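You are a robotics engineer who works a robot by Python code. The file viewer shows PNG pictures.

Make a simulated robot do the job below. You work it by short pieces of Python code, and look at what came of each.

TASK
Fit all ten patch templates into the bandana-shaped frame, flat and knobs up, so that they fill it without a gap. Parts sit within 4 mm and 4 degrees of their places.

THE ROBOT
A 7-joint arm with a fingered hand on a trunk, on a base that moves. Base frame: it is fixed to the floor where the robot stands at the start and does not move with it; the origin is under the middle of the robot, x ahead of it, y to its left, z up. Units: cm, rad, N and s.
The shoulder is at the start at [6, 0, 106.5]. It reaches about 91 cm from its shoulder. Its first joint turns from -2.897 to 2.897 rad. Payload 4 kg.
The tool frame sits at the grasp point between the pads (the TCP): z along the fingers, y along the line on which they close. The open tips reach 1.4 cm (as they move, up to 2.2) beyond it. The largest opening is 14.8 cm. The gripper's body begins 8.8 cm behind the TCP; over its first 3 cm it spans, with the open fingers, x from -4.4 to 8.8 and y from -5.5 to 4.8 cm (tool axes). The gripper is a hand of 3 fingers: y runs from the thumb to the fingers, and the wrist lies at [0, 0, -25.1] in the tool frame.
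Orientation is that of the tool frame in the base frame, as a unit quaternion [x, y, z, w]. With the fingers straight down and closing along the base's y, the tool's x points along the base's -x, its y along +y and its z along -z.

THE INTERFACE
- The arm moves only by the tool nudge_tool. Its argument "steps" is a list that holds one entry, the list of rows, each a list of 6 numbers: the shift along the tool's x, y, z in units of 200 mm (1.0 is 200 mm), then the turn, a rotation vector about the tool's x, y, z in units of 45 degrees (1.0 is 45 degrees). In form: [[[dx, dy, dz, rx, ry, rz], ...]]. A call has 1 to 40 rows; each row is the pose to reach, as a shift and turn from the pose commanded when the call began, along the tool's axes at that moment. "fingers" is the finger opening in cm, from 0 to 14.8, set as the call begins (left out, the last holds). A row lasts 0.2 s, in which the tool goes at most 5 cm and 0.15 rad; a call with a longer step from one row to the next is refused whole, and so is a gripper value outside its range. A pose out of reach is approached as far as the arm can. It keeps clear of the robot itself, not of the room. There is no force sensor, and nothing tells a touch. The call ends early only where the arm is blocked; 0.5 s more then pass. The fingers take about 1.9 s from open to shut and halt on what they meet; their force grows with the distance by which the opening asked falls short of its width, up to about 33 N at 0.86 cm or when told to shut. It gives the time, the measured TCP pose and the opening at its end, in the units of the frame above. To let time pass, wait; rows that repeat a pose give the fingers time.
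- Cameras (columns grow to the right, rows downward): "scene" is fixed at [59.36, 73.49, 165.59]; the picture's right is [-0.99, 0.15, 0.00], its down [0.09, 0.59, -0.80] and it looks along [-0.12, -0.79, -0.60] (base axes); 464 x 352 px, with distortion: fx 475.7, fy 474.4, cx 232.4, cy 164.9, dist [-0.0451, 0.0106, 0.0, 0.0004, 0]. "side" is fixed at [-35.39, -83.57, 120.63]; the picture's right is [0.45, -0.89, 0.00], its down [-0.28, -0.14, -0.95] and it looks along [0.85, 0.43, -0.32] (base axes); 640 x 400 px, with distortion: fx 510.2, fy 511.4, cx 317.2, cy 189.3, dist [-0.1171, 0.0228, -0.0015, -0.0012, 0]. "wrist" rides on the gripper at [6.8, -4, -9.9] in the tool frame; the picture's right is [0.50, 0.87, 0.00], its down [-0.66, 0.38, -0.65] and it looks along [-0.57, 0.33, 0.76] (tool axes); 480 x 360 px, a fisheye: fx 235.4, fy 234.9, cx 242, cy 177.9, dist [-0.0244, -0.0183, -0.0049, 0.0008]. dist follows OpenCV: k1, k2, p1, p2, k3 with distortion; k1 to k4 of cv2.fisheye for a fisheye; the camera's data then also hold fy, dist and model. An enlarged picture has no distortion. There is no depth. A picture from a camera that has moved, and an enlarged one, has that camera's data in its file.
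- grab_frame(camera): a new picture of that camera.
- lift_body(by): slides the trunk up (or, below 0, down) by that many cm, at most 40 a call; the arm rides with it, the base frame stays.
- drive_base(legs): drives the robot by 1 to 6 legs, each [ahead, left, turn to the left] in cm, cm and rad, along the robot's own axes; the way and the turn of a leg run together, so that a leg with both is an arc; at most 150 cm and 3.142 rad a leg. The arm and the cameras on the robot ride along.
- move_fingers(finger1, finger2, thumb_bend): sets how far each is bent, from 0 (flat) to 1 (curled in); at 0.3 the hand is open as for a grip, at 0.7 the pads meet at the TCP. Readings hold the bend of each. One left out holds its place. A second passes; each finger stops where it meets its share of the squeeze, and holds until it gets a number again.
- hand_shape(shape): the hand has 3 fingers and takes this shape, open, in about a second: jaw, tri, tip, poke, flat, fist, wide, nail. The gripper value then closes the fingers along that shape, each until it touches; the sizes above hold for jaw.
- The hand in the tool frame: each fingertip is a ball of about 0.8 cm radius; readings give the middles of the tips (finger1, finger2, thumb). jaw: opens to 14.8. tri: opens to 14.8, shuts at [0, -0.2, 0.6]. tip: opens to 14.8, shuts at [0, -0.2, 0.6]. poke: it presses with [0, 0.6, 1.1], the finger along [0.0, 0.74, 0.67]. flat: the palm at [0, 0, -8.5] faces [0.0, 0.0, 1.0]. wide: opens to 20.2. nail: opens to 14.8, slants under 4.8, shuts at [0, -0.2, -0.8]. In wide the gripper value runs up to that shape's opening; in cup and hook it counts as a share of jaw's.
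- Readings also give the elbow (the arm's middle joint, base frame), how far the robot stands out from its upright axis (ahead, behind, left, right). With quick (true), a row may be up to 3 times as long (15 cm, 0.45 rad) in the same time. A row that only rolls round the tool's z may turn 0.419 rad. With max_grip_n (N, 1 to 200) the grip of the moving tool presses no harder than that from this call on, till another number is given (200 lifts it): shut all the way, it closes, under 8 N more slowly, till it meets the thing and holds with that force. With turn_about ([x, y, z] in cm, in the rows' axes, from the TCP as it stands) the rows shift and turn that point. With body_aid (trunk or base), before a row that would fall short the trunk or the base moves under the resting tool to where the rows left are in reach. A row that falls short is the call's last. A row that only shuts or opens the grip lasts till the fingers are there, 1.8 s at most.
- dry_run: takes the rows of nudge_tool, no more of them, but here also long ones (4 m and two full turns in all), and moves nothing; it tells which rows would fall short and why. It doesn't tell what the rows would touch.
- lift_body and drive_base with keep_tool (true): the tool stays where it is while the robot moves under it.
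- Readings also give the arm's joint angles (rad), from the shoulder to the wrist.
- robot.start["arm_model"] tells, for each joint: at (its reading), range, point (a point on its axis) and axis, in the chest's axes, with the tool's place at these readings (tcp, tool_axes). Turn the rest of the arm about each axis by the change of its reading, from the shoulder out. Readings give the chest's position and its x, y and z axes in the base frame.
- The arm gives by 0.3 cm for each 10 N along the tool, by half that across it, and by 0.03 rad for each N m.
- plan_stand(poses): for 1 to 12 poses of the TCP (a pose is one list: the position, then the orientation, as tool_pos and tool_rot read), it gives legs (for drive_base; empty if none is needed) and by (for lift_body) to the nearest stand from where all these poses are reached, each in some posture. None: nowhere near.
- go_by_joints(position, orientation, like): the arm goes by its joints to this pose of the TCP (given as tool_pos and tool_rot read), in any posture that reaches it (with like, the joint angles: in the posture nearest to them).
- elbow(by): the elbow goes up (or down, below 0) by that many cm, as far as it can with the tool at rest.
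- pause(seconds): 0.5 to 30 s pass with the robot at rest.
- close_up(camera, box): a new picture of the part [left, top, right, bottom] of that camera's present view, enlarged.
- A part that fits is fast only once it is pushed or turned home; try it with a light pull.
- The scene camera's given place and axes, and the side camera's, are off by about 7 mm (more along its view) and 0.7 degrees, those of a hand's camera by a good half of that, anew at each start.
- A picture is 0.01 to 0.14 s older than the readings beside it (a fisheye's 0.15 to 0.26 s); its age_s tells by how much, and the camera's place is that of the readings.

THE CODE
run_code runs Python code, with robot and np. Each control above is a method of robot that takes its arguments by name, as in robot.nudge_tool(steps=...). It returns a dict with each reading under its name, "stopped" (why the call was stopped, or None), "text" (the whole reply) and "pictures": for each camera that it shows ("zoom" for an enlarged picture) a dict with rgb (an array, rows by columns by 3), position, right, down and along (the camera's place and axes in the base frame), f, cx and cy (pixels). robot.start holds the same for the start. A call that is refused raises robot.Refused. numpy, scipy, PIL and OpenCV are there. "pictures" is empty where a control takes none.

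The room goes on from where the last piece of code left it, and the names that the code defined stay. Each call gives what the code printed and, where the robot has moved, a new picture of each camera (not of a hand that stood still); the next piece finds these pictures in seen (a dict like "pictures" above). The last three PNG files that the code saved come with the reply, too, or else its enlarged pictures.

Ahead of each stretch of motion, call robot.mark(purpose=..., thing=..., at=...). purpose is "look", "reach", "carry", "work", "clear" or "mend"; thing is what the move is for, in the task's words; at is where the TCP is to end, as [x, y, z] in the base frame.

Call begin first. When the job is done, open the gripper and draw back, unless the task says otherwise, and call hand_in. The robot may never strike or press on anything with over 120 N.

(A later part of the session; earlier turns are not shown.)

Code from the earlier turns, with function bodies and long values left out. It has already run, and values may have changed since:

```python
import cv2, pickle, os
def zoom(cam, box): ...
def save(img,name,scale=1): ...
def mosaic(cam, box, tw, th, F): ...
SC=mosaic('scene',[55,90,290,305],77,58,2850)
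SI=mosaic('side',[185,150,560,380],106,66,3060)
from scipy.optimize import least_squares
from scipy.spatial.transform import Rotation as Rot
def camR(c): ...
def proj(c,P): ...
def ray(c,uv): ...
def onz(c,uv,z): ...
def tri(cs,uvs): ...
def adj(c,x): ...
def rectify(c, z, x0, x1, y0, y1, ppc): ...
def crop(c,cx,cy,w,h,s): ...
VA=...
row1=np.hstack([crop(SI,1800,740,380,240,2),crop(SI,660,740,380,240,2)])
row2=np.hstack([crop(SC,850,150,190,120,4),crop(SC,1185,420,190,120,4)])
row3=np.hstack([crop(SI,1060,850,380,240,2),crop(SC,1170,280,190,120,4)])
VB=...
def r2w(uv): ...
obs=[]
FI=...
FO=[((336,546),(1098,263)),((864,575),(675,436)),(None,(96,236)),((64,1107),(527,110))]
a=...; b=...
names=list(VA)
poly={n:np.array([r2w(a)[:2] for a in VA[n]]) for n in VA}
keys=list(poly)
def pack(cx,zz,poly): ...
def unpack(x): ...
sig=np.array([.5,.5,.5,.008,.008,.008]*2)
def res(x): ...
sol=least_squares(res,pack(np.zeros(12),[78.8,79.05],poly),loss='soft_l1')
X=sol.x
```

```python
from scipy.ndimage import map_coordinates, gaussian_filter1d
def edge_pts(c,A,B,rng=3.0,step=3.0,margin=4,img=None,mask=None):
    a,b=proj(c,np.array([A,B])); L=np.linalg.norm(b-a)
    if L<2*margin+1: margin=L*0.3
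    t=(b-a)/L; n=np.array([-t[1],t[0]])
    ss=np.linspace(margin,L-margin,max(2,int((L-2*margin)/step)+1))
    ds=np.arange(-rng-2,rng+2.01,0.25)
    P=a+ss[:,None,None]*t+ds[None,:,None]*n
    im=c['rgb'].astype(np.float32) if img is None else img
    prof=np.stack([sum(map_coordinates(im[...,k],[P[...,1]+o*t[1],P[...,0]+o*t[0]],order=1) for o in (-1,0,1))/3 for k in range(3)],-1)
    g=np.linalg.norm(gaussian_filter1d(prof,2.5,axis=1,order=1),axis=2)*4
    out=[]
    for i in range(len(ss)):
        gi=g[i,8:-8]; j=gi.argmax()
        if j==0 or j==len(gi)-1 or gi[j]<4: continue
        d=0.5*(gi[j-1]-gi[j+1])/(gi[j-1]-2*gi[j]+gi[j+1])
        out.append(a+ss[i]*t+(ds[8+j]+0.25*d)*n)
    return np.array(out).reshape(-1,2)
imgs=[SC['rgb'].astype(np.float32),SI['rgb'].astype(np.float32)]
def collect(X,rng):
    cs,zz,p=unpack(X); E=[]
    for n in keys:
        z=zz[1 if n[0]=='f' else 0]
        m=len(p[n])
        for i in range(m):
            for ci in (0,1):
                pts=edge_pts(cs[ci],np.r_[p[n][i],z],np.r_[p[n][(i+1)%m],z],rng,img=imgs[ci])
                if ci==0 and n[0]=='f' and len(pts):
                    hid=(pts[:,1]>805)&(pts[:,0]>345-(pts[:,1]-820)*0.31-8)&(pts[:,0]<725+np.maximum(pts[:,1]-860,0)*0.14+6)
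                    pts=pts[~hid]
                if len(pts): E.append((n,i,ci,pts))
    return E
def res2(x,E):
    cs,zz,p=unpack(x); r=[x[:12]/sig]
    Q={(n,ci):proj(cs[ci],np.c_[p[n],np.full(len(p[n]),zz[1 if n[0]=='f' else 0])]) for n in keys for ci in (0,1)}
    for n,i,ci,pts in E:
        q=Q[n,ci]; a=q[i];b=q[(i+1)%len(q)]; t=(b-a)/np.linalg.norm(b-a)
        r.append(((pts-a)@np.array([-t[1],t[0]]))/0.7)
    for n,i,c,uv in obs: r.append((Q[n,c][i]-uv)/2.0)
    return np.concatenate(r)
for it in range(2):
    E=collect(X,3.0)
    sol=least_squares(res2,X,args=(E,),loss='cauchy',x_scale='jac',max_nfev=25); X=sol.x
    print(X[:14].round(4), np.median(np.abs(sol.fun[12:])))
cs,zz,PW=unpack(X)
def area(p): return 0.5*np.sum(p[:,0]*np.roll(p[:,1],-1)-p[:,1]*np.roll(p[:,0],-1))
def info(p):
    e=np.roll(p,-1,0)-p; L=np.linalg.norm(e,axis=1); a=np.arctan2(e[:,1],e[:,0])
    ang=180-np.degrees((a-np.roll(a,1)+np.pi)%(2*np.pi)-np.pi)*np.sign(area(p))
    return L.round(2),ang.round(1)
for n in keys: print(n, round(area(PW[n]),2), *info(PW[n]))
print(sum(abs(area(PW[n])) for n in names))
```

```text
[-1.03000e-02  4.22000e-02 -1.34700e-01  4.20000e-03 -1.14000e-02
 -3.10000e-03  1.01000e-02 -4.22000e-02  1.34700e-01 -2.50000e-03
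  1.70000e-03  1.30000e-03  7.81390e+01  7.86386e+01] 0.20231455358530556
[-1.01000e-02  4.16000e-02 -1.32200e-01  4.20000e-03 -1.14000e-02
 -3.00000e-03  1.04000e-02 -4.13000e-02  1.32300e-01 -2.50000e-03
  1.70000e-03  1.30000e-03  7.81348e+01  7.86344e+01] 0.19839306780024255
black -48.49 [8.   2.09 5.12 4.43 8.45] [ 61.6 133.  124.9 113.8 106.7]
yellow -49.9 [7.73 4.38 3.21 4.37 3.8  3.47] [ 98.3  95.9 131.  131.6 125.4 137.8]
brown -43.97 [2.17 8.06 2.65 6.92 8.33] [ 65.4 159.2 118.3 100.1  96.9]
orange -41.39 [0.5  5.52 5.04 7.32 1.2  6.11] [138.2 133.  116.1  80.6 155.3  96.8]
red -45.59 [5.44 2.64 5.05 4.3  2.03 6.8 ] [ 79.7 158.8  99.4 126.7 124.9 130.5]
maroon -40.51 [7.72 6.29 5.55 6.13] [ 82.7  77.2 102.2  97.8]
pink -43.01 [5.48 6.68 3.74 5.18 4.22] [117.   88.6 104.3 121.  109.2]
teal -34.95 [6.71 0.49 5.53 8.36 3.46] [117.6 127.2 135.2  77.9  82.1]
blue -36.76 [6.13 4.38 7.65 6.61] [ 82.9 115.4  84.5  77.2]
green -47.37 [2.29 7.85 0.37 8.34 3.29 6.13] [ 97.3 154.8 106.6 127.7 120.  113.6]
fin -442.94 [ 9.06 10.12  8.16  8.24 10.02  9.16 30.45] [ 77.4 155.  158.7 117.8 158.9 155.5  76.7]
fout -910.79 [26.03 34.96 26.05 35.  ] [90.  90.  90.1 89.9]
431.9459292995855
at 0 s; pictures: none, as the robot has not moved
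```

```python
def ccw(p): return p if area(p)>0 else p[::-1].copy()
def cen(p):
    c=p[:,0]*np.roll(p[:,1],-1)-p[:,1]*np.roll(p[:,0],-1)
    return ((p+np.roll(p,-1,0))*c[:,None]).sum(0)/(3*c.sum())
def R2(a): return np.array([[np.cos(a),-np.sin(a)],[np.sin(a),np.cos(a)]])
SH={n:ccw(PW[n])-cen(PW[n]) for n in names}; C0={n:cen(PW[n]) for n in names}
FR=ccw(PW['fin'])
def inter(a,b): 
    return cv2.intersectConvexConvex(a.astype(np.float32),b.astype(np.float32))[0]
def put(n,pose): return SH[n]@R2(pose[2]).T+pose[:2]
def edges(p): return [(p[i],p[(i+1)%len(p)]) for i in range(len(p))]
def ang(v): return np.arctan2(v[1],v[0])
def ok(n,pose,placed):
    q=put(n,pose)
    if area(q)-inter(q,FR)>1.3: return False
    return all(inter(q,put(m,ps))<1.3 for m,ps in placed.items())
sols=[]
def dfs(placed):
    if len(placed)==10: sols.append(dict(placed)); return
    # the longest free edge of a placed patch
    best=None
    for m,ps in placed.items():
        for a,b in edges(put(m,ps)):
            L=np.linalg.norm(b-a); t=(b-a)/L; o=(a+b)/2+0.8*np.array([t[1],-t[0]])
            if L<2.5 or cv2.pointPolygonTest(FR.astype(np.float32),tuple(map(float,o)),False)<0: continue
            if any(cv2.pointPolygonTest(put(k,pk).astype(np.float32),tuple(map(float,o)),False)>=0 for k,pk in placed.items()): continue
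            if best is None or L>best[0]: best=(L,a,b)
    if best is None: return
    L,a,b=best
    for n in names:
        if n in placed: continue
        for c,d in edges(SH[n]):
            if abs(np.linalg.norm(d-c)-L)>0.35: continue
            th=ang(a-b)-ang(d-c); t=(b-a)/L
            pose=np.r_[(a+b)/2+0.06*np.array([t[1],-t[0]])-R2(th)@((c+d)/2),th]
            if ok(n,pose,placed):
                placed[n]=pose; dfs(placed); del placed[n]
for k,(a,b) in enumerate(edges(FR)):
    if np.linalg.norm(b-a)<30: continue
    for n in names:
        for c,d in edges(SH[n]):
            th=ang(b-a)-ang(d-c); pose=np.r_[a+0.1*(cen(FR)-a)/np.linalg.norm(cen(FR)-a)-R2(th)@c,th]
            if ok(n,pose,{}): dfs({n:pose})
print(len(sols))
for s_ in sols: print({k:v.round(2).tolist() for k,v in s_.items()})
```

```text
0
at 0 s; pictures: none, as the robot has not moved
```

```python
def inter(a,b):
    # Sutherland-Hodgman, both convex and ccw
    out=[tuple(p) for p in a]
    for i in range(len(b)):
        p,q=b[i],b[(i+1)%len(b)]; ex,ey=q[0]-p[0],q[1]-p[1]
        inp=out; out=[]
        if not inp: return 0.
        d=[ex*(v[1]-p[1])-ey*(v[0]-p[0]) for v in inp]
        for j in range(len(inp)):
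            k=(j+1)%len(inp)
            if d[j]>=0: out.append(inp[j])
            if (d[j]>=0)!=(d[k]>=0):
                t=d[j]/(d[j]-d[k]); out.append((inp[j][0]+t*(inp[k][0]-inp[j][0]),inp[j][1]+t*(inp[k][1]-inp[j][1])))
    return abs(area(np.array(out))) if len(out)>2 else 0.
def sd(poly_,pts):
    # signed distance (max over edge lines), >0 outside
    e=np.roll(poly_,-1,0)-poly_; nrm=np.c_[e[:,1],-e[:,0]]/np.linalg.norm(e,axis=1)[:,None]
    return ((pts[:,None,:]-poly_[None])*nrm[None]).sum(2).max(1)
def samples(p,step=0.25):
    return np.concatenate([a+(b-a)*((np.arange(int(np.linalg.norm(b-a)/step)+1)+.5)/(int(np.linalg.norm(b-a)/step)+1))[:,None] for a,b in edges(p)])
SS={n:samples(SH[n]) for n in names}
def score(n,pose,placed):
    pts=SS[n]@R2(pose[2]).T+pose[:2]
    d=-sd(FR,pts)
    for m,ps in placed.items(): d=np.minimum(d,sd(put(m,ps),pts))
    if d.min()<-0.3: return None
    return (np.abs(d)<0.3).mean()
def cands(placed):
    walls=[(a,b,0.05) for a,b in edges(FR)]+[(b,a,0.07) for m,ps in placed.items() for a,b in edges(put(m,ps))]
    out=[]
    for n in names:
        if n in placed: continue
        for a,b,g in walls:
            L=np.linalg.norm(b-a)
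            if L<2.5: continue
            t=(b-a)/L; nn=np.array([-t[1],t[0]])
            for c,d in edges(SH[n]):
                if np.linalg.norm(d-c)<2.5: continue
                th=ang(b-a)-ang(d-c)
                for p0,q0 in ((a,c),(b,d)):
                    pose=np.r_[p0+g*nn-R2(th)@q0,th]
                    s_=score(n,pose,placed)
                    if s_: out.append((s_,n,pose))
    out.sort(key=lambda x:-x[0]); return out
import time
t0=time.time()
beam=[(0,{})]
for depth in range(10):
    nb=[]; seen_=set()
    for sc,pl in beam:
        k=0
        for s_,n,pose in cands(pl):
            p2=dict(pl); p2[n]=pose
            key=tuple(sorted((m,round(p[0]/1.5),round(p[1]/1.5),round((p[2]%(2*np.pi))/0.3)) for m,p in p2.items()))
            if key in seen_: continue
            seen_.add(key); nb.append((sc+s_,p2)); k+=1
            if k>=4: break
    nb.sort(key=lambda x:-x[0]); 
    if not nb: break
    beam=nb[:10]; print(depth,round(beam[0][0],2),list(beam[0][1]),round(time.time()-t0))
def draw(pl,name,ppc=30):
    im=np.full((int(32*ppc),int(40*ppc),3),255,np.uint8)
    T=lambda p:np.c_[(0-p[:,1])*ppc,(88-p[:,0])*ppc]
    cv2.polylines(im,[(T(FR)*16).astype(np.int32)],True,(0,0,0),1,cv2.LINE_AA,4)
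    for n,ps in pl.items():
        cv2.polylines(im,[(T(put(n,ps))*16).astype(np.int32)],True,(200,0,0),1,cv2.LINE_AA,4)
        cv2.putText(im,n,tuple((T(ps[None,:2])[0]-[25,0]).astype(int).tolist()),0,0.6,(0,0,200),1,cv2.LINE_AA)
    save(im,name)
draw(beam[0][1],'a.png')
```

```text
0 0.6 ['blue'] 0
1 1.4 ['blue', 'maroon'] 2
2 2.0 ['blue', 'maroon', 'teal'] 7
3 2.61 ['blue', 'maroon', 'orange', 'teal'] 16
4 3.23 ['blue', 'maroon', 'orange', 'red', 'brown'] 26
5 3.84 ['blue', 'maroon', 'orange', 'red', 'brown', 'teal'] 36
6 4.51 ['blue', 'maroon', 'orange', 'red', 'brown', 'teal', 'pink'] 48
7 5.08 ['blue', 'maroon', 'orange', 'red', 'brown', 'teal', 'pink', 'yellow'] 62
8 5.8 ['blue', 'maroon', 'orange', 'red', 'brown', 'teal', 'pink', 'yellow', 'black'] 72
9 6.6 ['blue', 'maroon', 'orange', 'red', 'brown', 'teal', 'pink', 'yellow', 'black', 'green'] 79
at 0 s; pictures: a.png
```

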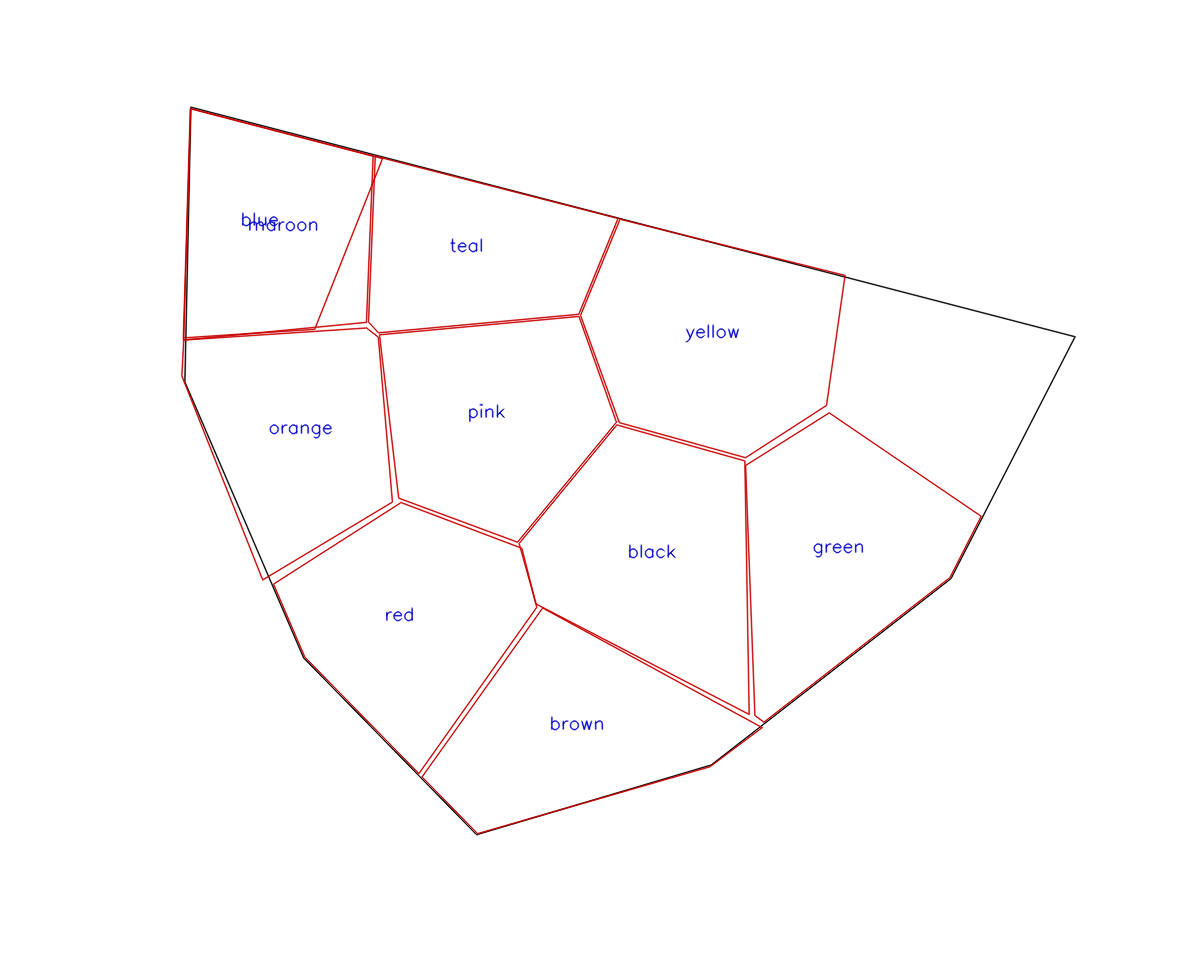

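```python
PL=dict(beam[0][1]); del PL['blue']
c=[x for x in cands(PL) if x[2][1]<-25]; print([(round(a,2),b,p.round(2)) for a,b,p in c[:3]])
PL['blue']=c[0][2]
def adjacency(PL,FR):
    A=[]
    for n in names:
        for i,(a,b) in enumerate(edges(put(n,PL[n]))):
            L=np.linalg.norm(b-a)
            if L<1: continue
            m_=(a+b)/2; t=(b-a)/L; best=(9,)
            for k,q in [('fr',FR)]+[(k,put(k,PL[k])) for k in names if k!=n]:
                for j,(c,d) in enumerate(edges(q)):
                    l2=np.linalg.norm(d-c); u=(d-c)/l2
                    if (u@t)*(1 if k=='fr' else -1)<0.99: continue
                    s_=(m_-c)@u; dd=abs(np.cross(np.r_[u,0],np.r_[m_-c,0])[2])
                    if 0<s_<l2 and dd<best[0]: best=(dd,k,j)
            A.append((n,i,best[1],best[2]))
    return A
ADJ=adjacency(PL,FR)
def gaps(PL,FR):
    out=[]
    Q={n:put(n,PL[n]) for n in names}; Q['fr']=FR
    for n,i,k,j in ADJ:
        a,b=Q[n][i],Q[n][(i+1)%len(Q[n])]; c,d=Q[k][j],Q[k][(j+1)%len(Q[k])]
        u=(d-c)/np.linalg.norm(d-c); nn=np.array([u[1],-u[0]])*(-1 if k=='fr' else 1)
        out.append([(a-c)@nn,(b-c)@nn])
    return np.array(out)
isf=np.array([k=='fr' for n,i,k,j in ADJ])
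def solve_layout(PL,FR):
    def r3(x):
        P={n:x[3*i:3*i+3] for i,n in enumerate(names)}
        return ((gaps(P,FR)-np.where(isf,x[30],x[31])[:,None])*np.where(isf,1,.707)[:,None]).ravel()
    s_=least_squares(r3,np.r_[np.concatenate([PL[n] for n in names]),.05,.1])
    return {n:s_.x[3*i:3*i+3] for i,n in enumerate(names)},s_.x[30:],s_.fun
PL,g,f_=solve_layout(PL,FR)
print(g,f_.std())
for a,gg in zip(ADJ,gaps(PL,FR)): print(a,gg.round(3))
for n in names: print(n,C0[n].round(2),PL[n][:2].round(2),round((np.degrees(PL[n][2])+180)%360-180,1))
draw(PL,'a.png')
```

```text
[(np.float64(1.0), 'blue', array([ 75.22, -31.41,   2.55])), (np.float64(1.0), 'blue', array([ 75.16, -31.44,   2.54])), (np.float64(1.0), 'blue', array([ 75.37, -31.31,   2.56]))]
[0.10817718 0.01764611] 0.017705741947902868
('black', 0, 'yellow', 1) [-0.003  0.018]
('black', 1, 'pink', 0) [0.007 0.014]
('black', 2, 'red', 0) [-0.025  0.017]
('black', 3, 'brown', 4) [-0.037  0.049]
('black', 4, 'green', 1) [ 0.052 -0.072]
('yellow', 0, 'pink', 1) [0.016 0.012]
('yellow', 1, 'black', 0) [ 0.018 -0.003]
('yellow', 2, 'green', 0) [0.008 0.04 ]
('yellow', 3, 'blue', 1) [0.007 0.032]
('yellow', 4, 'fr', 6) [0.1   0.098]
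('yellow', 5, 'teal', 4) [0.04  0.016]
('brown', 0, 'red', 5) [0.036 0.053]
('brown', 1, 'fr', 2) [0.074 0.1  ]
('brown', 2, 'fr', 3) [0.111 0.124]
('brown', 3, 'fr', 4) [0.132 0.115]
('brown', 4, 'black', 3) [ 0.053 -0.036]
('orange', 0, 'fr', 0) [0.098 0.097]
('orange', 1, 'fr', 1) [0.108 0.117]
('orange', 2, 'red', 2) [0.038 0.028]
('orange', 3, 'pink', 3) [0.001 0.007]
('orange', 5, 'maroon', 3) [0.043 0.025]
('red', 0, 'black', 2) [ 0.017 -0.023]
('red', 1, 'pink', 4) [0.03  0.028]
('red', 2, 'orange', 2) [0.028 0.038]
('red', 3, 'fr', 1) [0.096 0.103]
('red', 4, 'fr', 2) [0.105 0.128]
('red', 5, 'brown', 0) [0.053 0.037]
('maroon', 0, 'teal', 1) [0.016 0.044]
('maroon', 1, 'fr', 6) [0.117 0.133]
('maroon', 2, 'fr', 0) [0.15  0.103]
('maroon', 3, 'orange', 5) [0.025 0.043]
('pink', 0, 'black', 1) [0.014 0.007]
('pink', 1, 'yellow', 0) [0.012 0.016]
('pink', 2, 'teal', 3) [0.023 0.024]
('pink', 3, 'orange', 3) [0.007 0.001]
('pink', 4, 'red', 1) [0.028 0.03 ]
('teal', 0, 'fr', 6) [0.114 0.121]
('teal', 1, 'maroon', 0) [0.044 0.016]
('teal', 3, 'pink', 2) [0.024 0.023]
('teal', 4, 'yellow', 5) [0.016 0.04 ]
('blue', 0, 'fr', 6) [0.089 0.102]
('blue', 1, 'yellow', 3) [0.032 0.007]
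('blue', 2, 'green', 5) [-0.007  0.015]
('blue', 3, 'fr', 5) [0.113 0.098]
('green', 0, 'yellow', 2) [0.04  0.007]
('green', 1, 'black', 4) [-0.072  0.051]
('green', 3, 'fr', 4) [0.141 0.092]
('green', 4, 'fr', 5) [0.087 0.08 ]
('green', 5, 'blue', 2) [ 0.016 -0.007]
black [ 65.15 -48.14] [ 69.36 -21.83] 174.8
yellow [ 62.45 -58.85] [ 76.6  -23.76] 26.2
brown [ 61.02 -74.56] [ 63.8 -19.1] -144.6
orange [ 50.95 -72.98] [ 73.51 -10.04] -46.8
red [ 45.07 -57.81] [ 67.36 -13.68] 145.6
maroon [ 42.07 -71.35] [80.19 -9.27] 77.8
pink [ 33.07 -69.29] [ 74.   -16.53] 123.6
teal [ 34.8  -56.02] [ 79.48 -15.94] 170.2
blue [ 47.5  -44.57] [ 75.15 -31.31] 145.9
green [ 35.9  -42.86] [ 69.65 -27.89] -77.4
at 0 s; pictures: a.png
```

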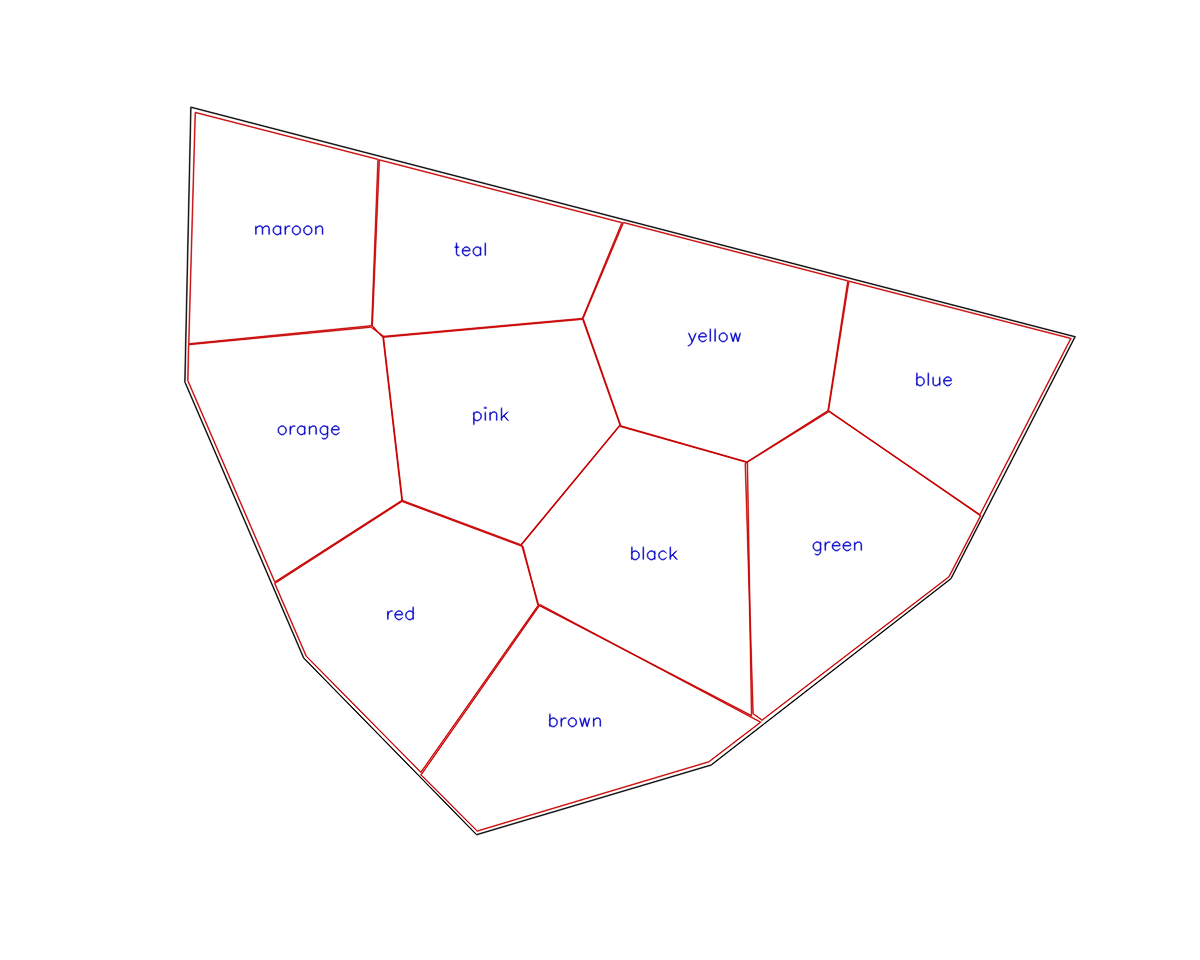

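```python
cSC,cSI=cs
zt=77.0
print('mat corners', tri(cs,[(1283,71),(1907,1389)]))
print('grey corners', tri(cs,[(1243,105),(1727,1216)]), tri(cs,[(1260,516),(437,716)]), tri(cs,[(627,101),(2172,637)]))
print('table edge scene', onz(cSC,[(1283,10),(1335,520),(1418,1280)],76.8).round(1))
# vertical sizes from the side camera
def height_at(c,xy,uv):
    d=ray(c,uv)[0]; t=((xy-c['position'][:2])@d[:2])/(d[:2]@d[:2]); return c['position'][2]+t*d[2]
p=onz(cSI,(514,132),zz[1])[0]; print('recess floor',height_at(cSI,p[:2],(514,150)), 'frame top',zz[1])
p=onz(cSI,(675,436),zz[1])[0]; print('frame layers',height_at(cSI,p[:2],(674,458)),height_at(cSI,p[:2],(673,476)))
p=onz(cSI,(1538,1085),zz[0])[0]; print('patch bottom',height_at(cSI,p[:2],(1537,1111)), 'top',zz[0])
p=onz(cSI,(1171,913),zz[0])[0]; print('patch bottom',height_at(cSI,p[:2],(1170,937)))
down=[0,1,0,0]
for n in names:
    print(n, robot.plan_stand(poses=[[*C0[n],80.2,*down],[*PL[n][:2],80.2,*down]])['text'].replace('\n',' | ')[:300])
save(np.hstack([crop(cSI,1538,955,130,130,6),crop(cSI,1076,805,130,130,6)]),'a.png')
```

```text
mat corners (array([ 23.38501202, -79.9089023 ,  76.67370128]), [np.float64(0.04651146481345194), np.float64(0.046511464813448866)])
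grey corners (array([ 26.90034844, -75.36384396,  77.20450857]), [np.float64(0.08191602236915445), np.float64(0.08191602236916742)]) (array([ 34.13721536, -35.33587933,  77.24662541]), [np.float64(0.029231770159415773), np.float64(0.029231770159420578)]) (array([ 64.13528056, -82.14589313,  77.23620282]), [np.float64(0.017361477729150792), np.float64(0.017361477729136113)])
table edge scene [[ 21.7 -87.4  76.8]
 [ 30.4 -34.9  76.8]
 [ 37.5  10.   76.8]]
recess floor 77.72765461620733 frame top 78.63437754500707
frame layers 77.77208677870269 77.06356291127844
patch bottom 77.41119359036121 top 78.13479852045474
patch bottom 77.40940312251726
black legs: [[15.0, -22.5, 0.0]] | by: 0.0
yellow legs: [[15.0, -30.0, 0.0]] | by: 0.0
brown legs: [[15.0, -37.5, 0.0]] | by: 0.0
orange legs: [[15.0, -30.0, 0.0]] | by: 0.0
red legs: [[15.0, -15.0, 0.0]] | by: 0.0
maroon legs: [[15.0, -22.5, 0.0]] | by: 0.0
pink legs: [[15.0, -22.5, 0.0]] | by: 0.0
teal legs: [[15.0, -7.5, 0.0]] | by: 0.0
blue legs: [[15.0, -22.5, 0.0]] | by: 0.0
green legs: [[15.0, -7.5, 0.0]] | by: 0.0
at 0 s; pictures: scene, wrist, side, a.png
```

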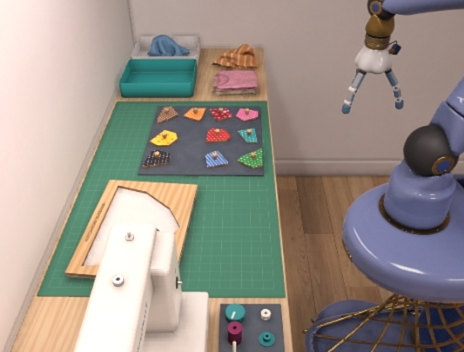

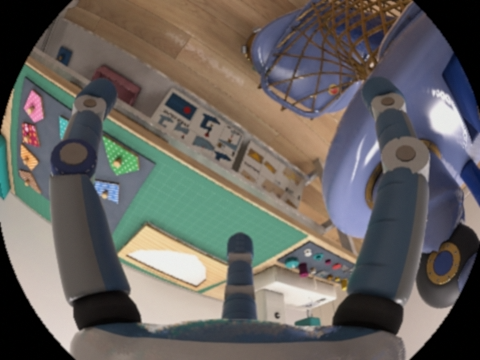

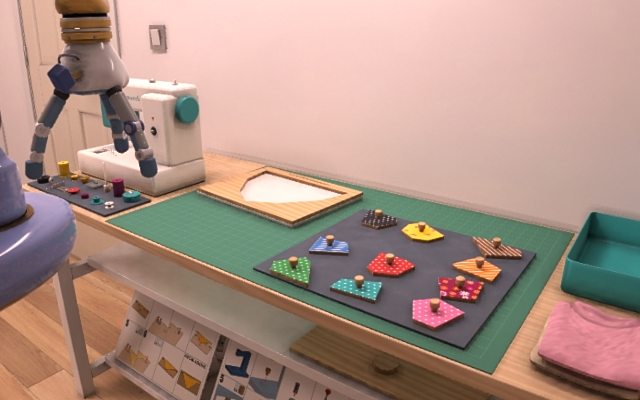

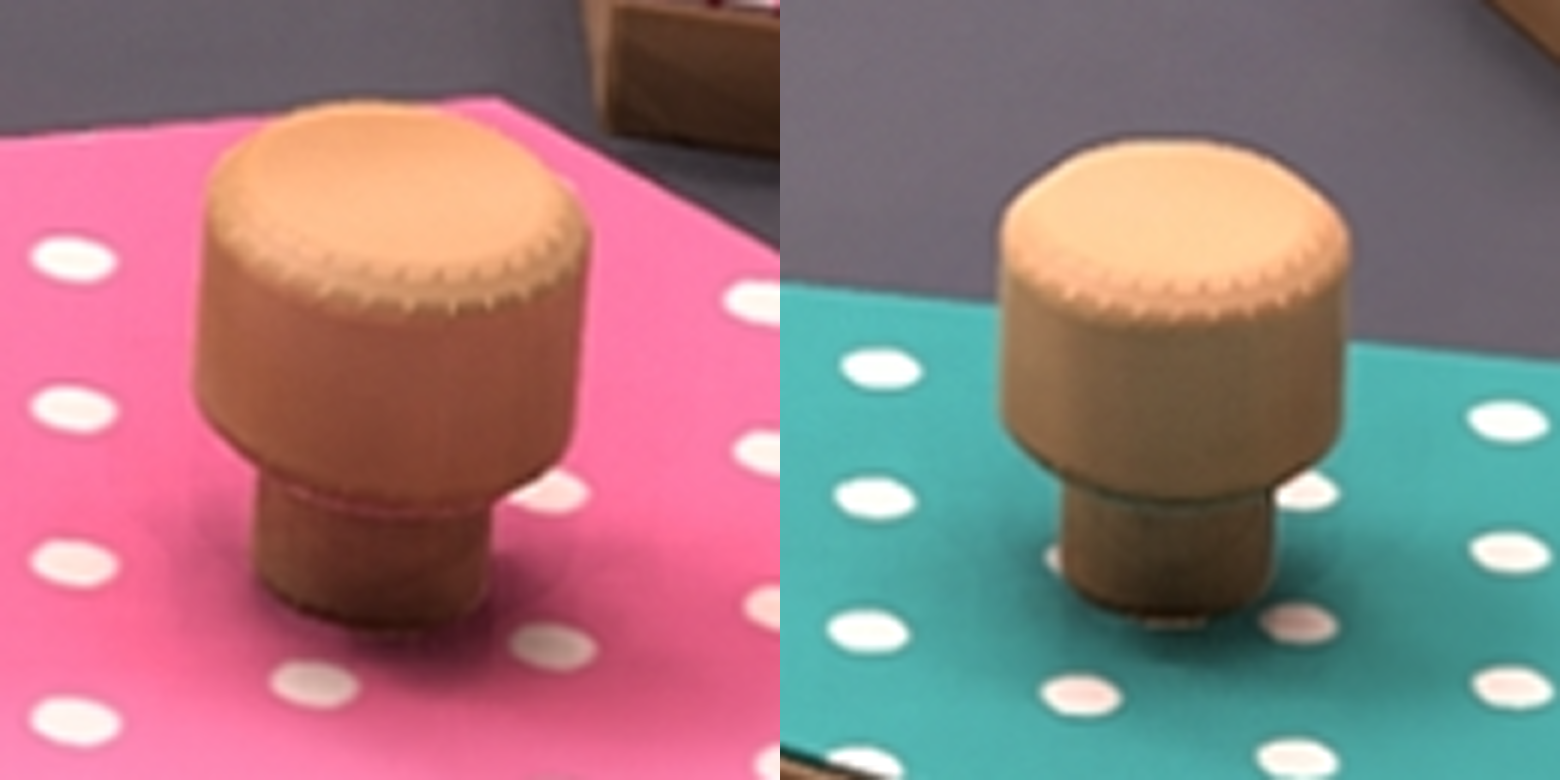

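```python
hSC=mosaic('scene',[335,50,412,120],77,58,2850)
hSI=mosaic('side',[15,50,175,190],106,66,3060)
save(hSC['rgb'],'a.png',2); save(hSI['rgb'],'b.png')
z=zoom('scene',[250,130,464,352]); save(z['rgb'],'c.png',2)
tp=np.array(robot.start['tool_pos']); Rt=Rot.from_quat(robot.start['tool_rot']).as_matrix()
tips=tp+np.array(robot.start['fingertips'])@Rt.T
print(proj(adj(hSC,X[:6]),tips)*2, proj(adj(hSI,X[6:12]),tips))
```

```text
[[778.9686588  716.44181495]
 [148.56047266 769.38043002]
 [259.60230696 473.37413503]] [[128.2906023  802.48764832]
 [684.20220649 640.45619743]
 [849.7365434  790.28081733]]
at 0 s; pictures: a.png, b.png, c.png
```

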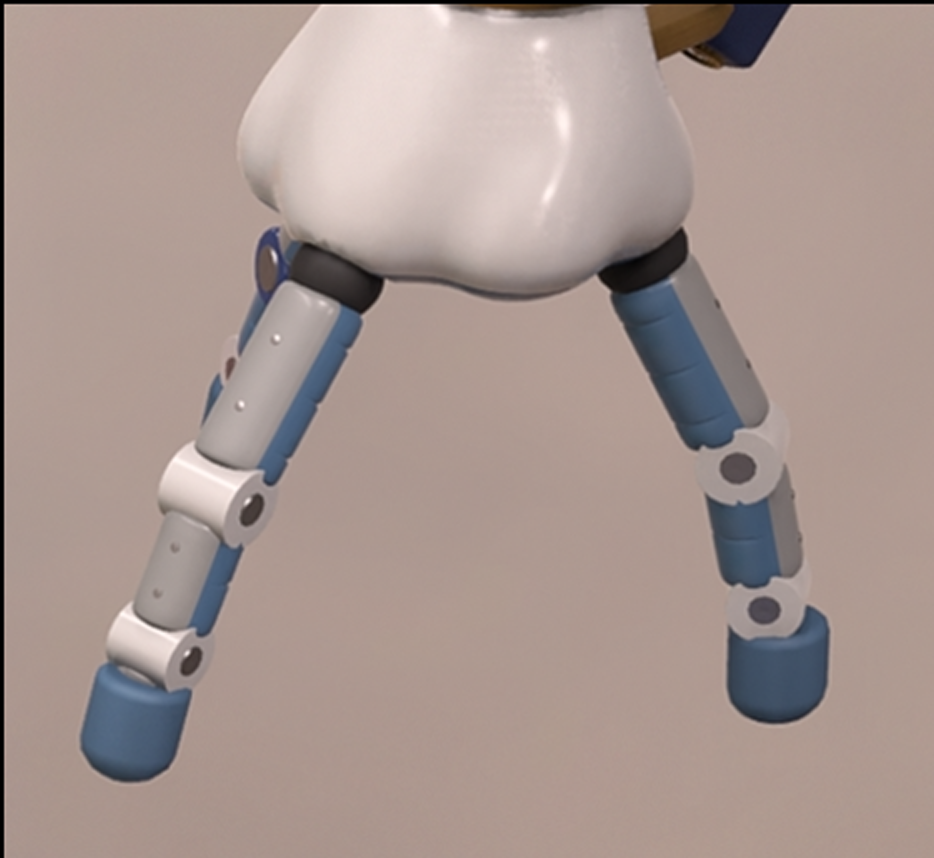

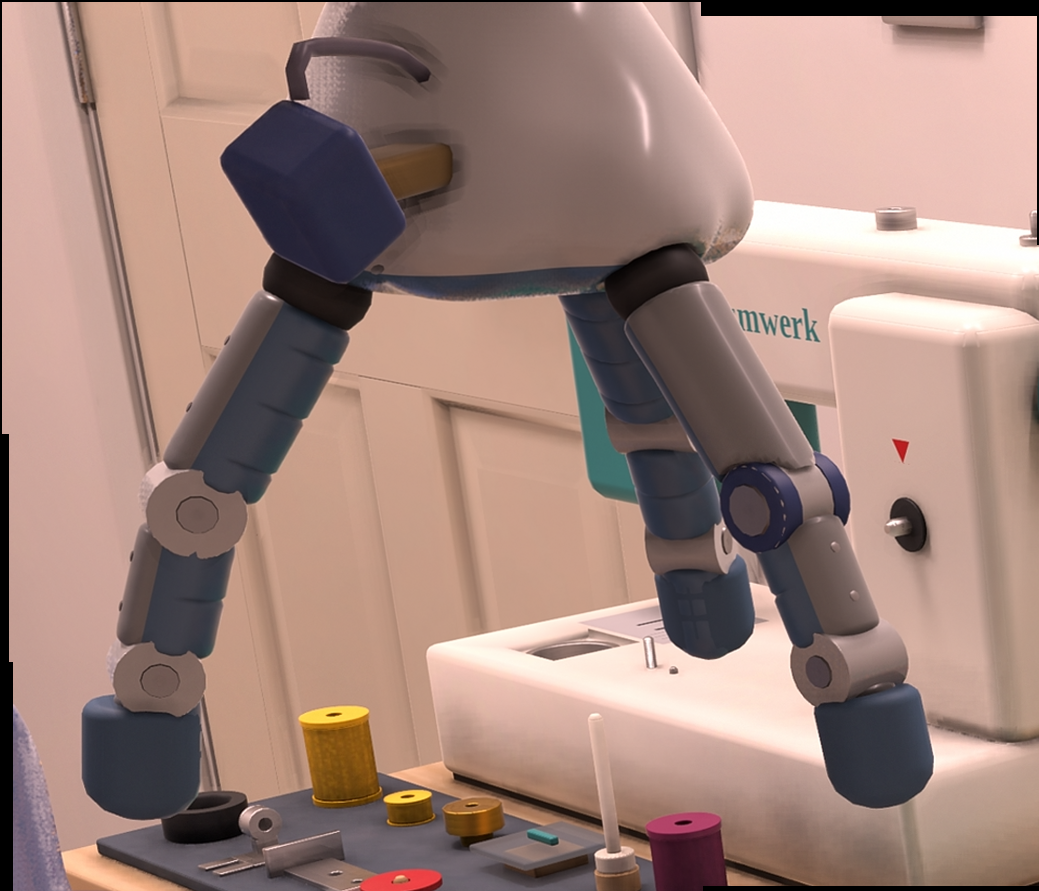

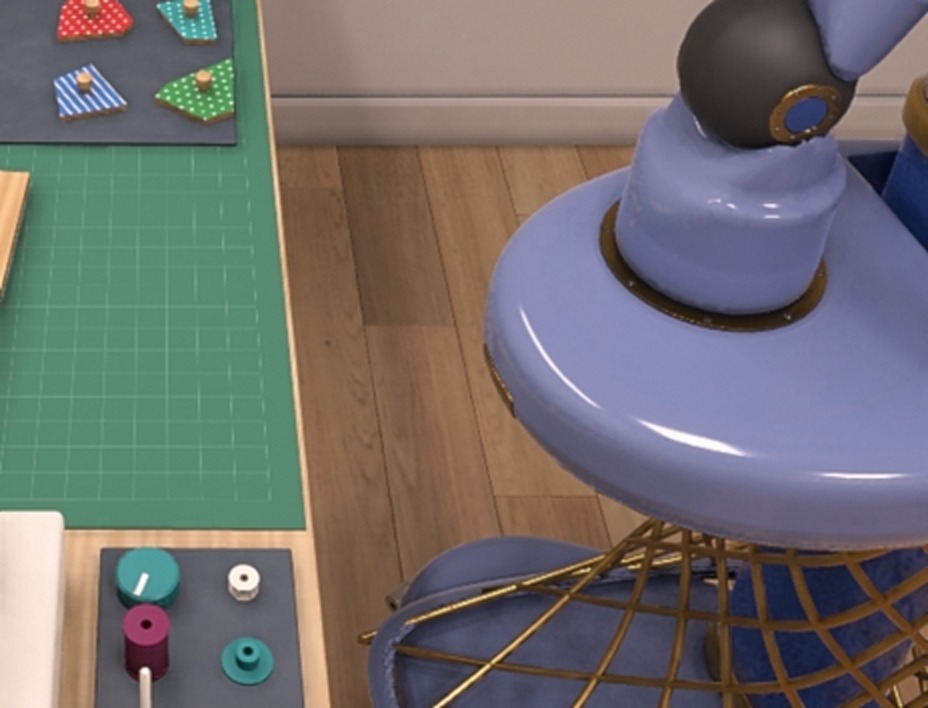

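```python
z=zoom('side',[0,180,400,400]); zS=z; save(z['rgb'],'a.png',2)
z=zoom('wrist',[90,20,330,230]); zW=z; save(z['rgb'],'b.png',2.5); print({a:b for a,b in z.items() if a!='rgb'})
z=zoom('wrist',[30,20,190,160]); zW2=z; save(z['rgb'],'c.png',2); print({a:b for a,b in z.items() if a!='rgb'})
```

```text
{'position': array([  1.24, -33.58, 113.04]), 'right': array([-4.997e-01,  8.662e-01, -2.000e-04]), 'down': array([0.6552, 0.3781, 0.654 ]), 'along': array([ 0.5666,  0.3266, -0.7565]), 'f': 318.4, 'cx': 324.5, 'cy': 365.8, 'age_s': 0.228}
{'position': array([  1.24, -33.58, 113.04]), 'right': array([-4.997e-01,  8.662e-01, -2.000e-04]), 'down': array([0.6552, 0.3781, 0.654 ]), 'along': array([ 0.5666,  0.3266, -0.7565]), 'f': 232.2, 'cx': 497.9, 'cy': 497.9, 'age_s': 0.228}
at 0 s; pictures: a.png, b.png, c.png
```

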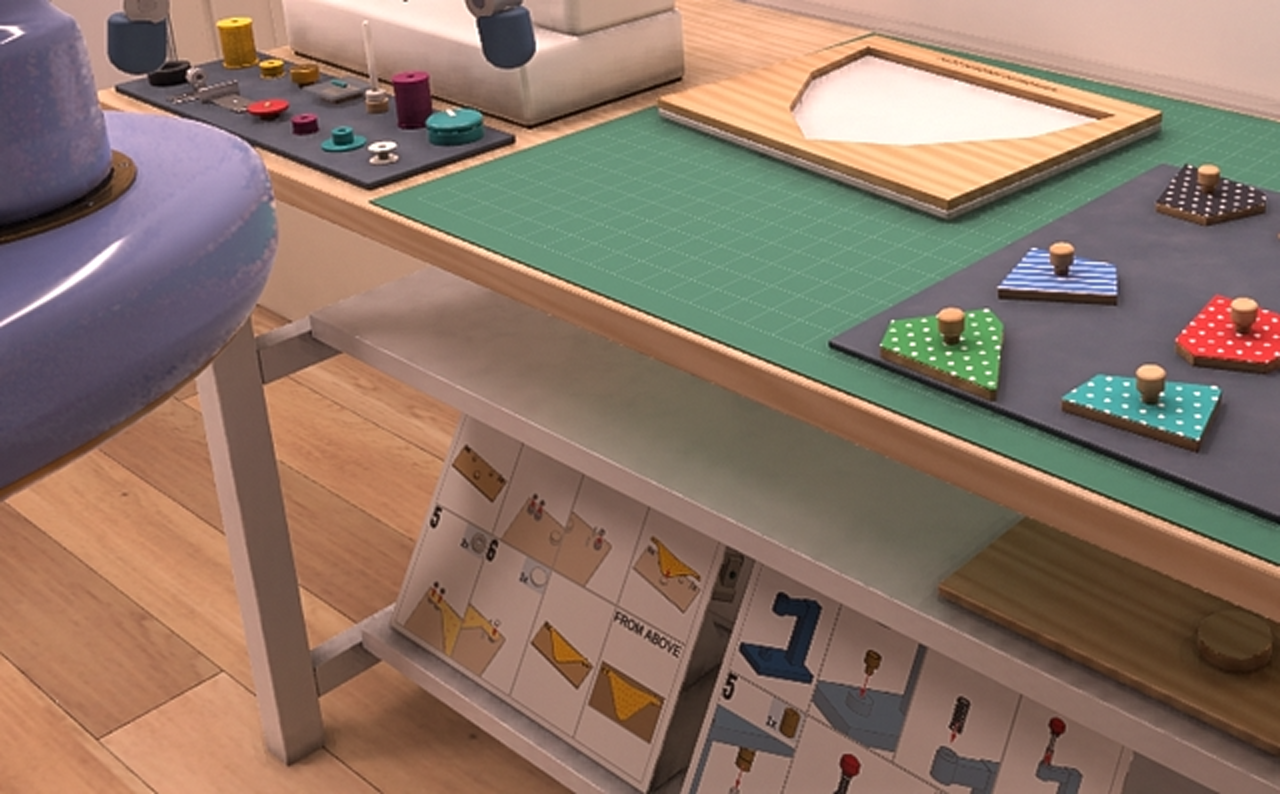

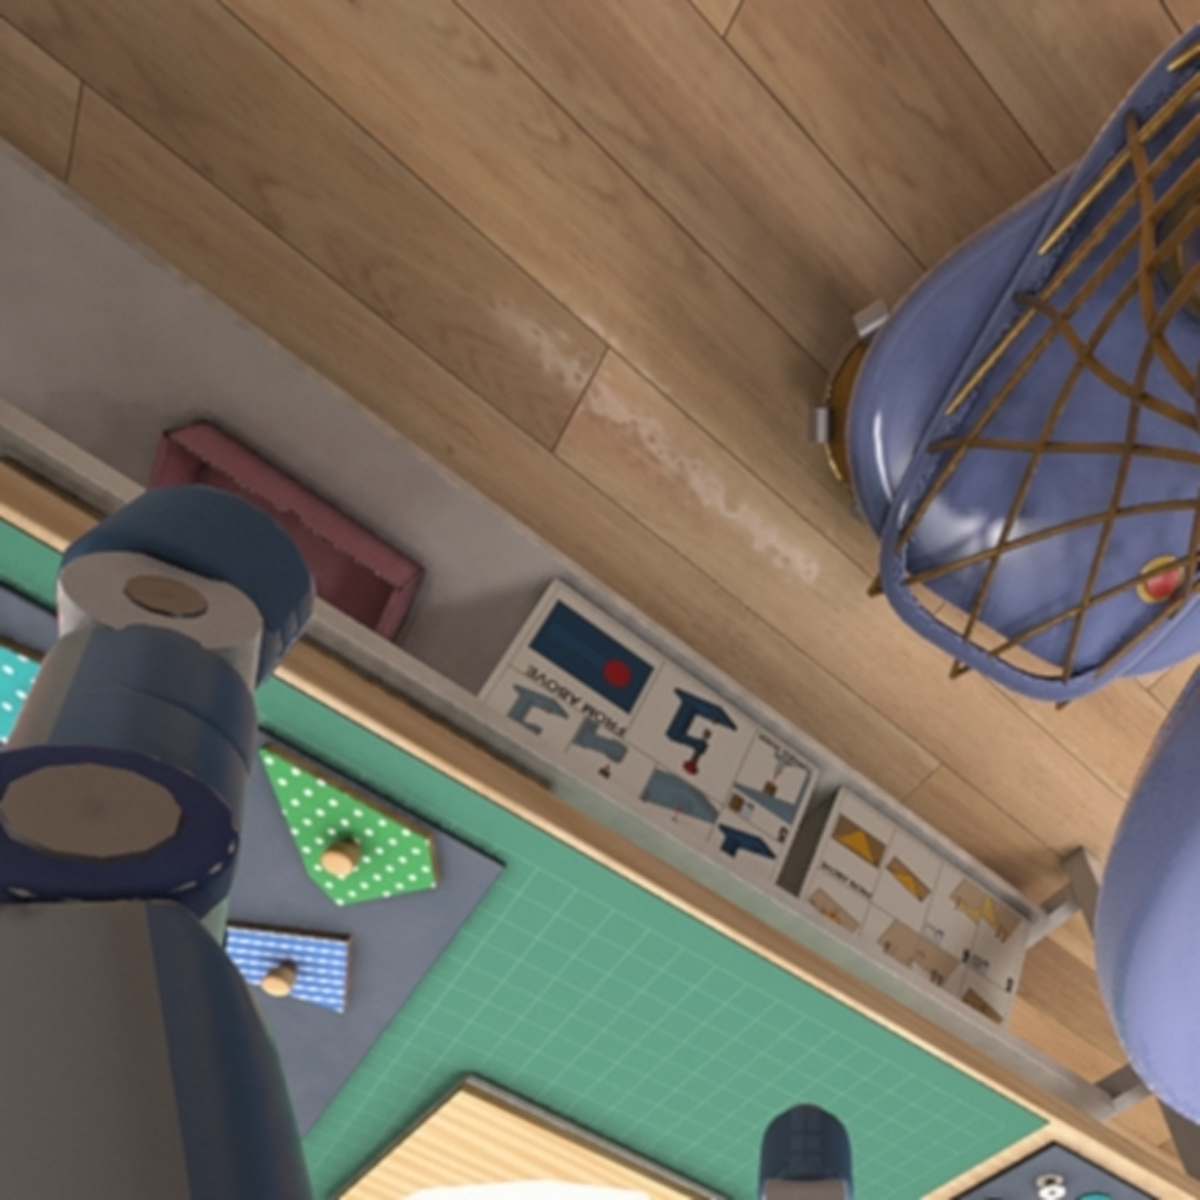

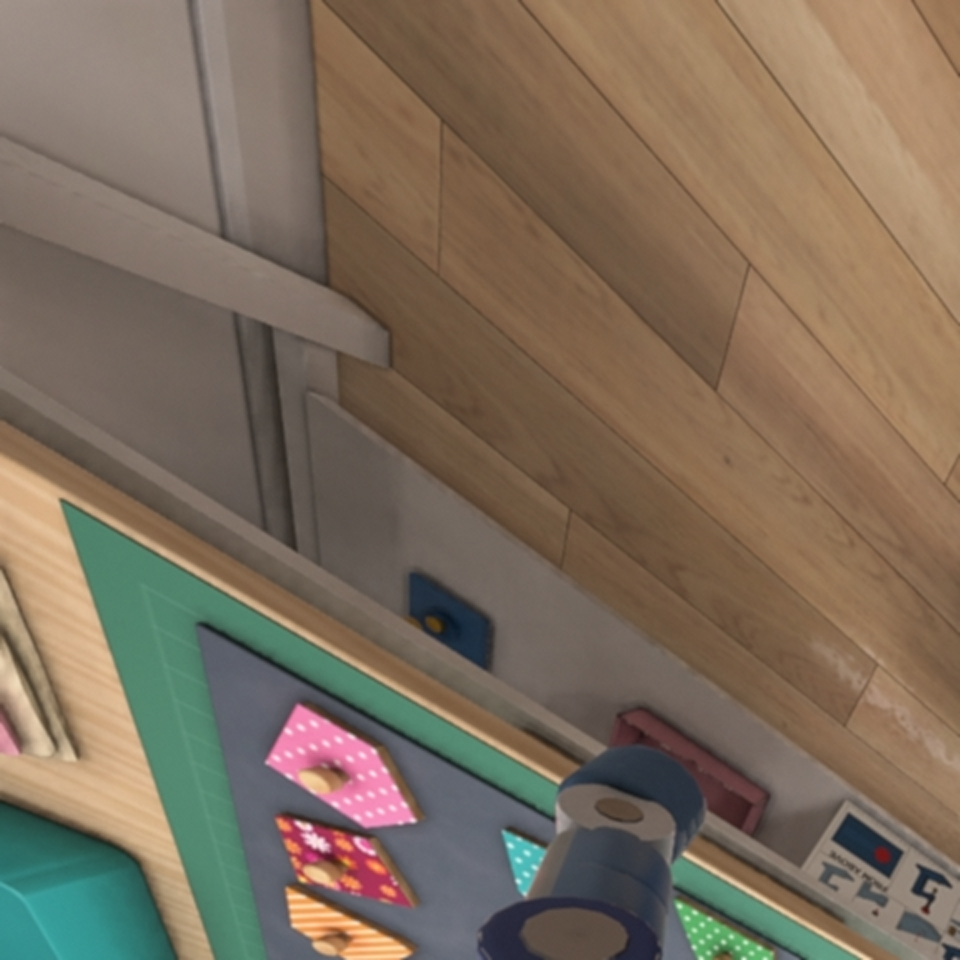

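```python
aS=adj(zS,X[6:12])
def T2(a,b): 
    p,e=tri([aS,zW],[np.array(a)/2,np.array(b)/2.5]); return p,e
tdir=np.array([7.1,44.9]); tdir=(np.array([37.5,10.])-[21.7,-87.4]); tdir/=np.linalg.norm(tdir); tn=np.array([tdir[1],-tdir[0]]); t0_=np.array([30.4,-34.9])
print(np.degrees(np.arctan2(tn[1],tn[0])))
for nm,a,b in [('sheet br',(645,787),(840,790)),('sheet bl',(395,625),(1032,918)),('upper shelf',(313,318),(1108,1115)),('leg foot',(288,765),(1083,848)),('leg foot2',(266,750),(1083,848)),('mat corner',(373,202),(1049,1122)),('grey',(831,343),(505,862))]:
    p,e=T2(a,b); print(nm,p.round(1),np.round(e,1),'depth behind the edge',round((p[:2]-t0_)@tn,1))
for z_ in (12,16,20):
    P=onz(zW,np.array([(0,137),(560,570),(1030,905)])/2.5,z_); print(z_,P.round(1),((P[:,:2]-t0_)@tn).round(1))
zc=adj(z if False else zoom('scene',[250,130,464,352]),X[:6])
for z_ in (82,86,88): print('platform front',z_,onz(zc,np.array([(486,330),(500,260),(520,420),(600,490),(750,545)])/2,z_).round(1).tolist())
for z_ in (15,25,30): print('base front',z_,onz(zc,np.array([(360,638),(370,680),(450,543)])/2,z_).round(1).tolist(), onz(zW,np.array([(868,595),(955,675),(1060,708),(810,425)])/2.5,z_).round(1).tolist())
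print(tri([zc,zW],[np.array([360,638])/2,np.array([868,595])/2.5]))
print('platform underside', [height_at(aS,np.array(xy),np.array(uv)/2) for xy,uv in [((15,-12),(215,355)),((5,-20),(0,497))]])
```

```text
-9.2141247822841
sheet br [53.5  1.4 12.5] [0.1 0.1] depth behind the edge 17.0
sheet bl [59.  41.4 13. ] [0.7 0.7] depth behind the edge 16.0
upper shelf [61.9 49.4 47.1] [0. 0.] depth behind the edge 17.6
leg foot [49.8 49.7 -1.7] [0.4 0.4] depth behind the edge 5.6
leg foot2 [46.1 45.2  5.3] [0.6 0.6] depth behind the edge 2.7
mat corner [38.5  9.1 76.3] [0.4 0.4] depth behind the edge 0.9
grey [ 34.2 -35.2  76.7] [0.4 0.4] depth behind the edge 3.8
12 [[  32.8 -100.6   12. ]
 [  44.1  -44.3   12. ]
 [  57.    40.5   12. ]] [12.9 15.  14.1]
16 [[ 31.6 -98.   16. ]
 [ 42.4 -43.9  16. ]
 [ 54.7  37.5  16. ]] [11.2 13.3 12.4]
20 [[ 30.3 -95.3  20. ]
 [ 40.7 -43.5  20. ]
 [ 52.5  34.6  20. ]] [ 9.6 11.5 10.7]
platform front 82 [[21.2, -3.3, 82.0], [17.5, -10.7, 82.0], [21.8, 5.8, 82.0], [18.6, 12.7, 82.0], [10.6, 18.6, 82.0]]
platform front 86 [[23.1, 0.4, 86.0], [19.5, -6.7, 86.0], [23.6, 9.0, 86.0], [20.6, 15.6, 86.0], [12.9, 21.2, 86.0]]
platform front 88 [[24.0, 2.2, 88.0], [20.5, -4.7, 88.0], [24.5, 10.6, 88.0], [21.5, 17.0, 88.0], [14.1, 22.5, 88.0]]
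base front 15 [[21.0, -20.8, 15.0], [21.3, -15.5, 15.0], [6.8, -31.6, 15.0]] [[27.0, -10.8, 15.0], [30.0, 4.4, 15.0], [26.7, 19.3, 15.0], [15.2, -25.7, 15.0]]
base front 25 [[23.5, -14.5, 25.0], [23.8, -9.6, 25.0], [10.3, -24.6, 25.0]] [[24.4, -13.1, 25.0], [27.0, 0.5, 25.0], [24.1, 13.9, 25.0], [13.7, -26.5, 25.0]]
base front 30 [[24.8, -11.4, 30.0], [25.1, -6.6, 30.0], [12.1, -21.1, 30.0]] [[23.1, -14.3, 30.0], [25.6, -1.4, 30.0], [22.8, 11.2, 30.0], [13.0, -26.9, 30.0]]
(array([ 23.95819273, -13.49833137,  26.59472079]), [np.float64(0.01691317493304475), np.float64(0.016913174933044645)])
platform underside [np.float64(80.64342223051725), np.float64(82.1189215208957)]
at 0 s; pictures: 067_zoom.png
```

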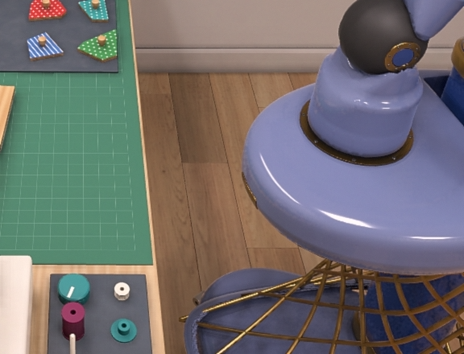

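```python
AM=robot.start['arm_model']
q0=np.array(AM['at']); qlo,qhi=np.array(AM['range']).T; Jp=np.array(AM['point']); Ja=np.array(AM['axis']); Ja/=np.linalg.norm(Ja,axis=1)[:,None]
def fk(q):
    R=np.eye(3); t=np.zeros(3); pts=[]
    for i in range(7):
        pts.append(R@Jp[i]+t)
        Ri=Rot.from_rotvec(Ja[i]*(q[i]-q0[i])).as_matrix()
        t=R@(Jp[i]-Ri@Jp[i])+t; R=R@Ri
    return R@np.array(AM['tcp'])+t, R@np.array(AM['tool_axes']).T, np.array(pts)
for e in (0.035,0.2,0.4,0.6,0.8,1.0,2.2,2.56):
    q=q0.copy(); q[3]=e; _,_,p=fk(q); print(e,np.linalg.norm(p[5]-p[1]).round(1))
# wall, sewing machine
print('back of table', [round(float((p[:2]-t0_)@tn),1) for p in onz(cSC,[(385,30),(200,480),(10,920)],76.9)], [round(float((p[:2]-t0_)@tn),1) for p in onz(cSI,[(1300,265),(2300,487)],76.9)])
print('machine base corner',onz(aS,np.array([(528,127),(683,80)])/2,77).round(1))
for n in names: print(n,'depth of place',round((PL[n][:2]-t0_)@tn,1))
def quat_yaw(y): return (Rot.from_euler('z',y)*Rot.from_quat([0,1,0,0])).as_quat().tolist()
P=[[*C0[n],80.3,*quat_yaw(0)] for n in ['brown','green','teal','pink','orange','blue']]+[[*PL[n][:2],z_,*quat_yaw(0)] for n in ['maroon','teal'] for z_ in (80.5,85)]
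print(robot.plan_stand(poses=P)['text'])
z=zoom('wrist',[240,0,420,130]); zW3=z; save(z['rgb'],'a.png',2.5)
z=zoom('scene',[300,240,464,352]); zC3=adj(z,X[:6]); save(z['rgb'],'b.png',2.5)
```

```text
0.035 66.1
0.2 66.4
0.4 66.1
0.6 65.2
0.8 63.6
1.0 61.4
2.2 36.5
2.56 25.9
back of table [57.8, 57.8, 58.1] [58.1, 57.5]
machine base corner [[55.6  9.3 77. ]
 [71.9  5.9 77. ]]
black depth of place 36.4
yellow depth of place 43.8
brown depth of place 30.4
orange depth of place 38.6
red depth of place 33.1
maroon depth of place 45.0
pink depth of place 40.1
teal depth of place 45.4
blue depth of place 43.6
green depth of place 37.6
legs: None
by: None
at 0 s; pictures: scene, wrist, side, a.png, b.png
```

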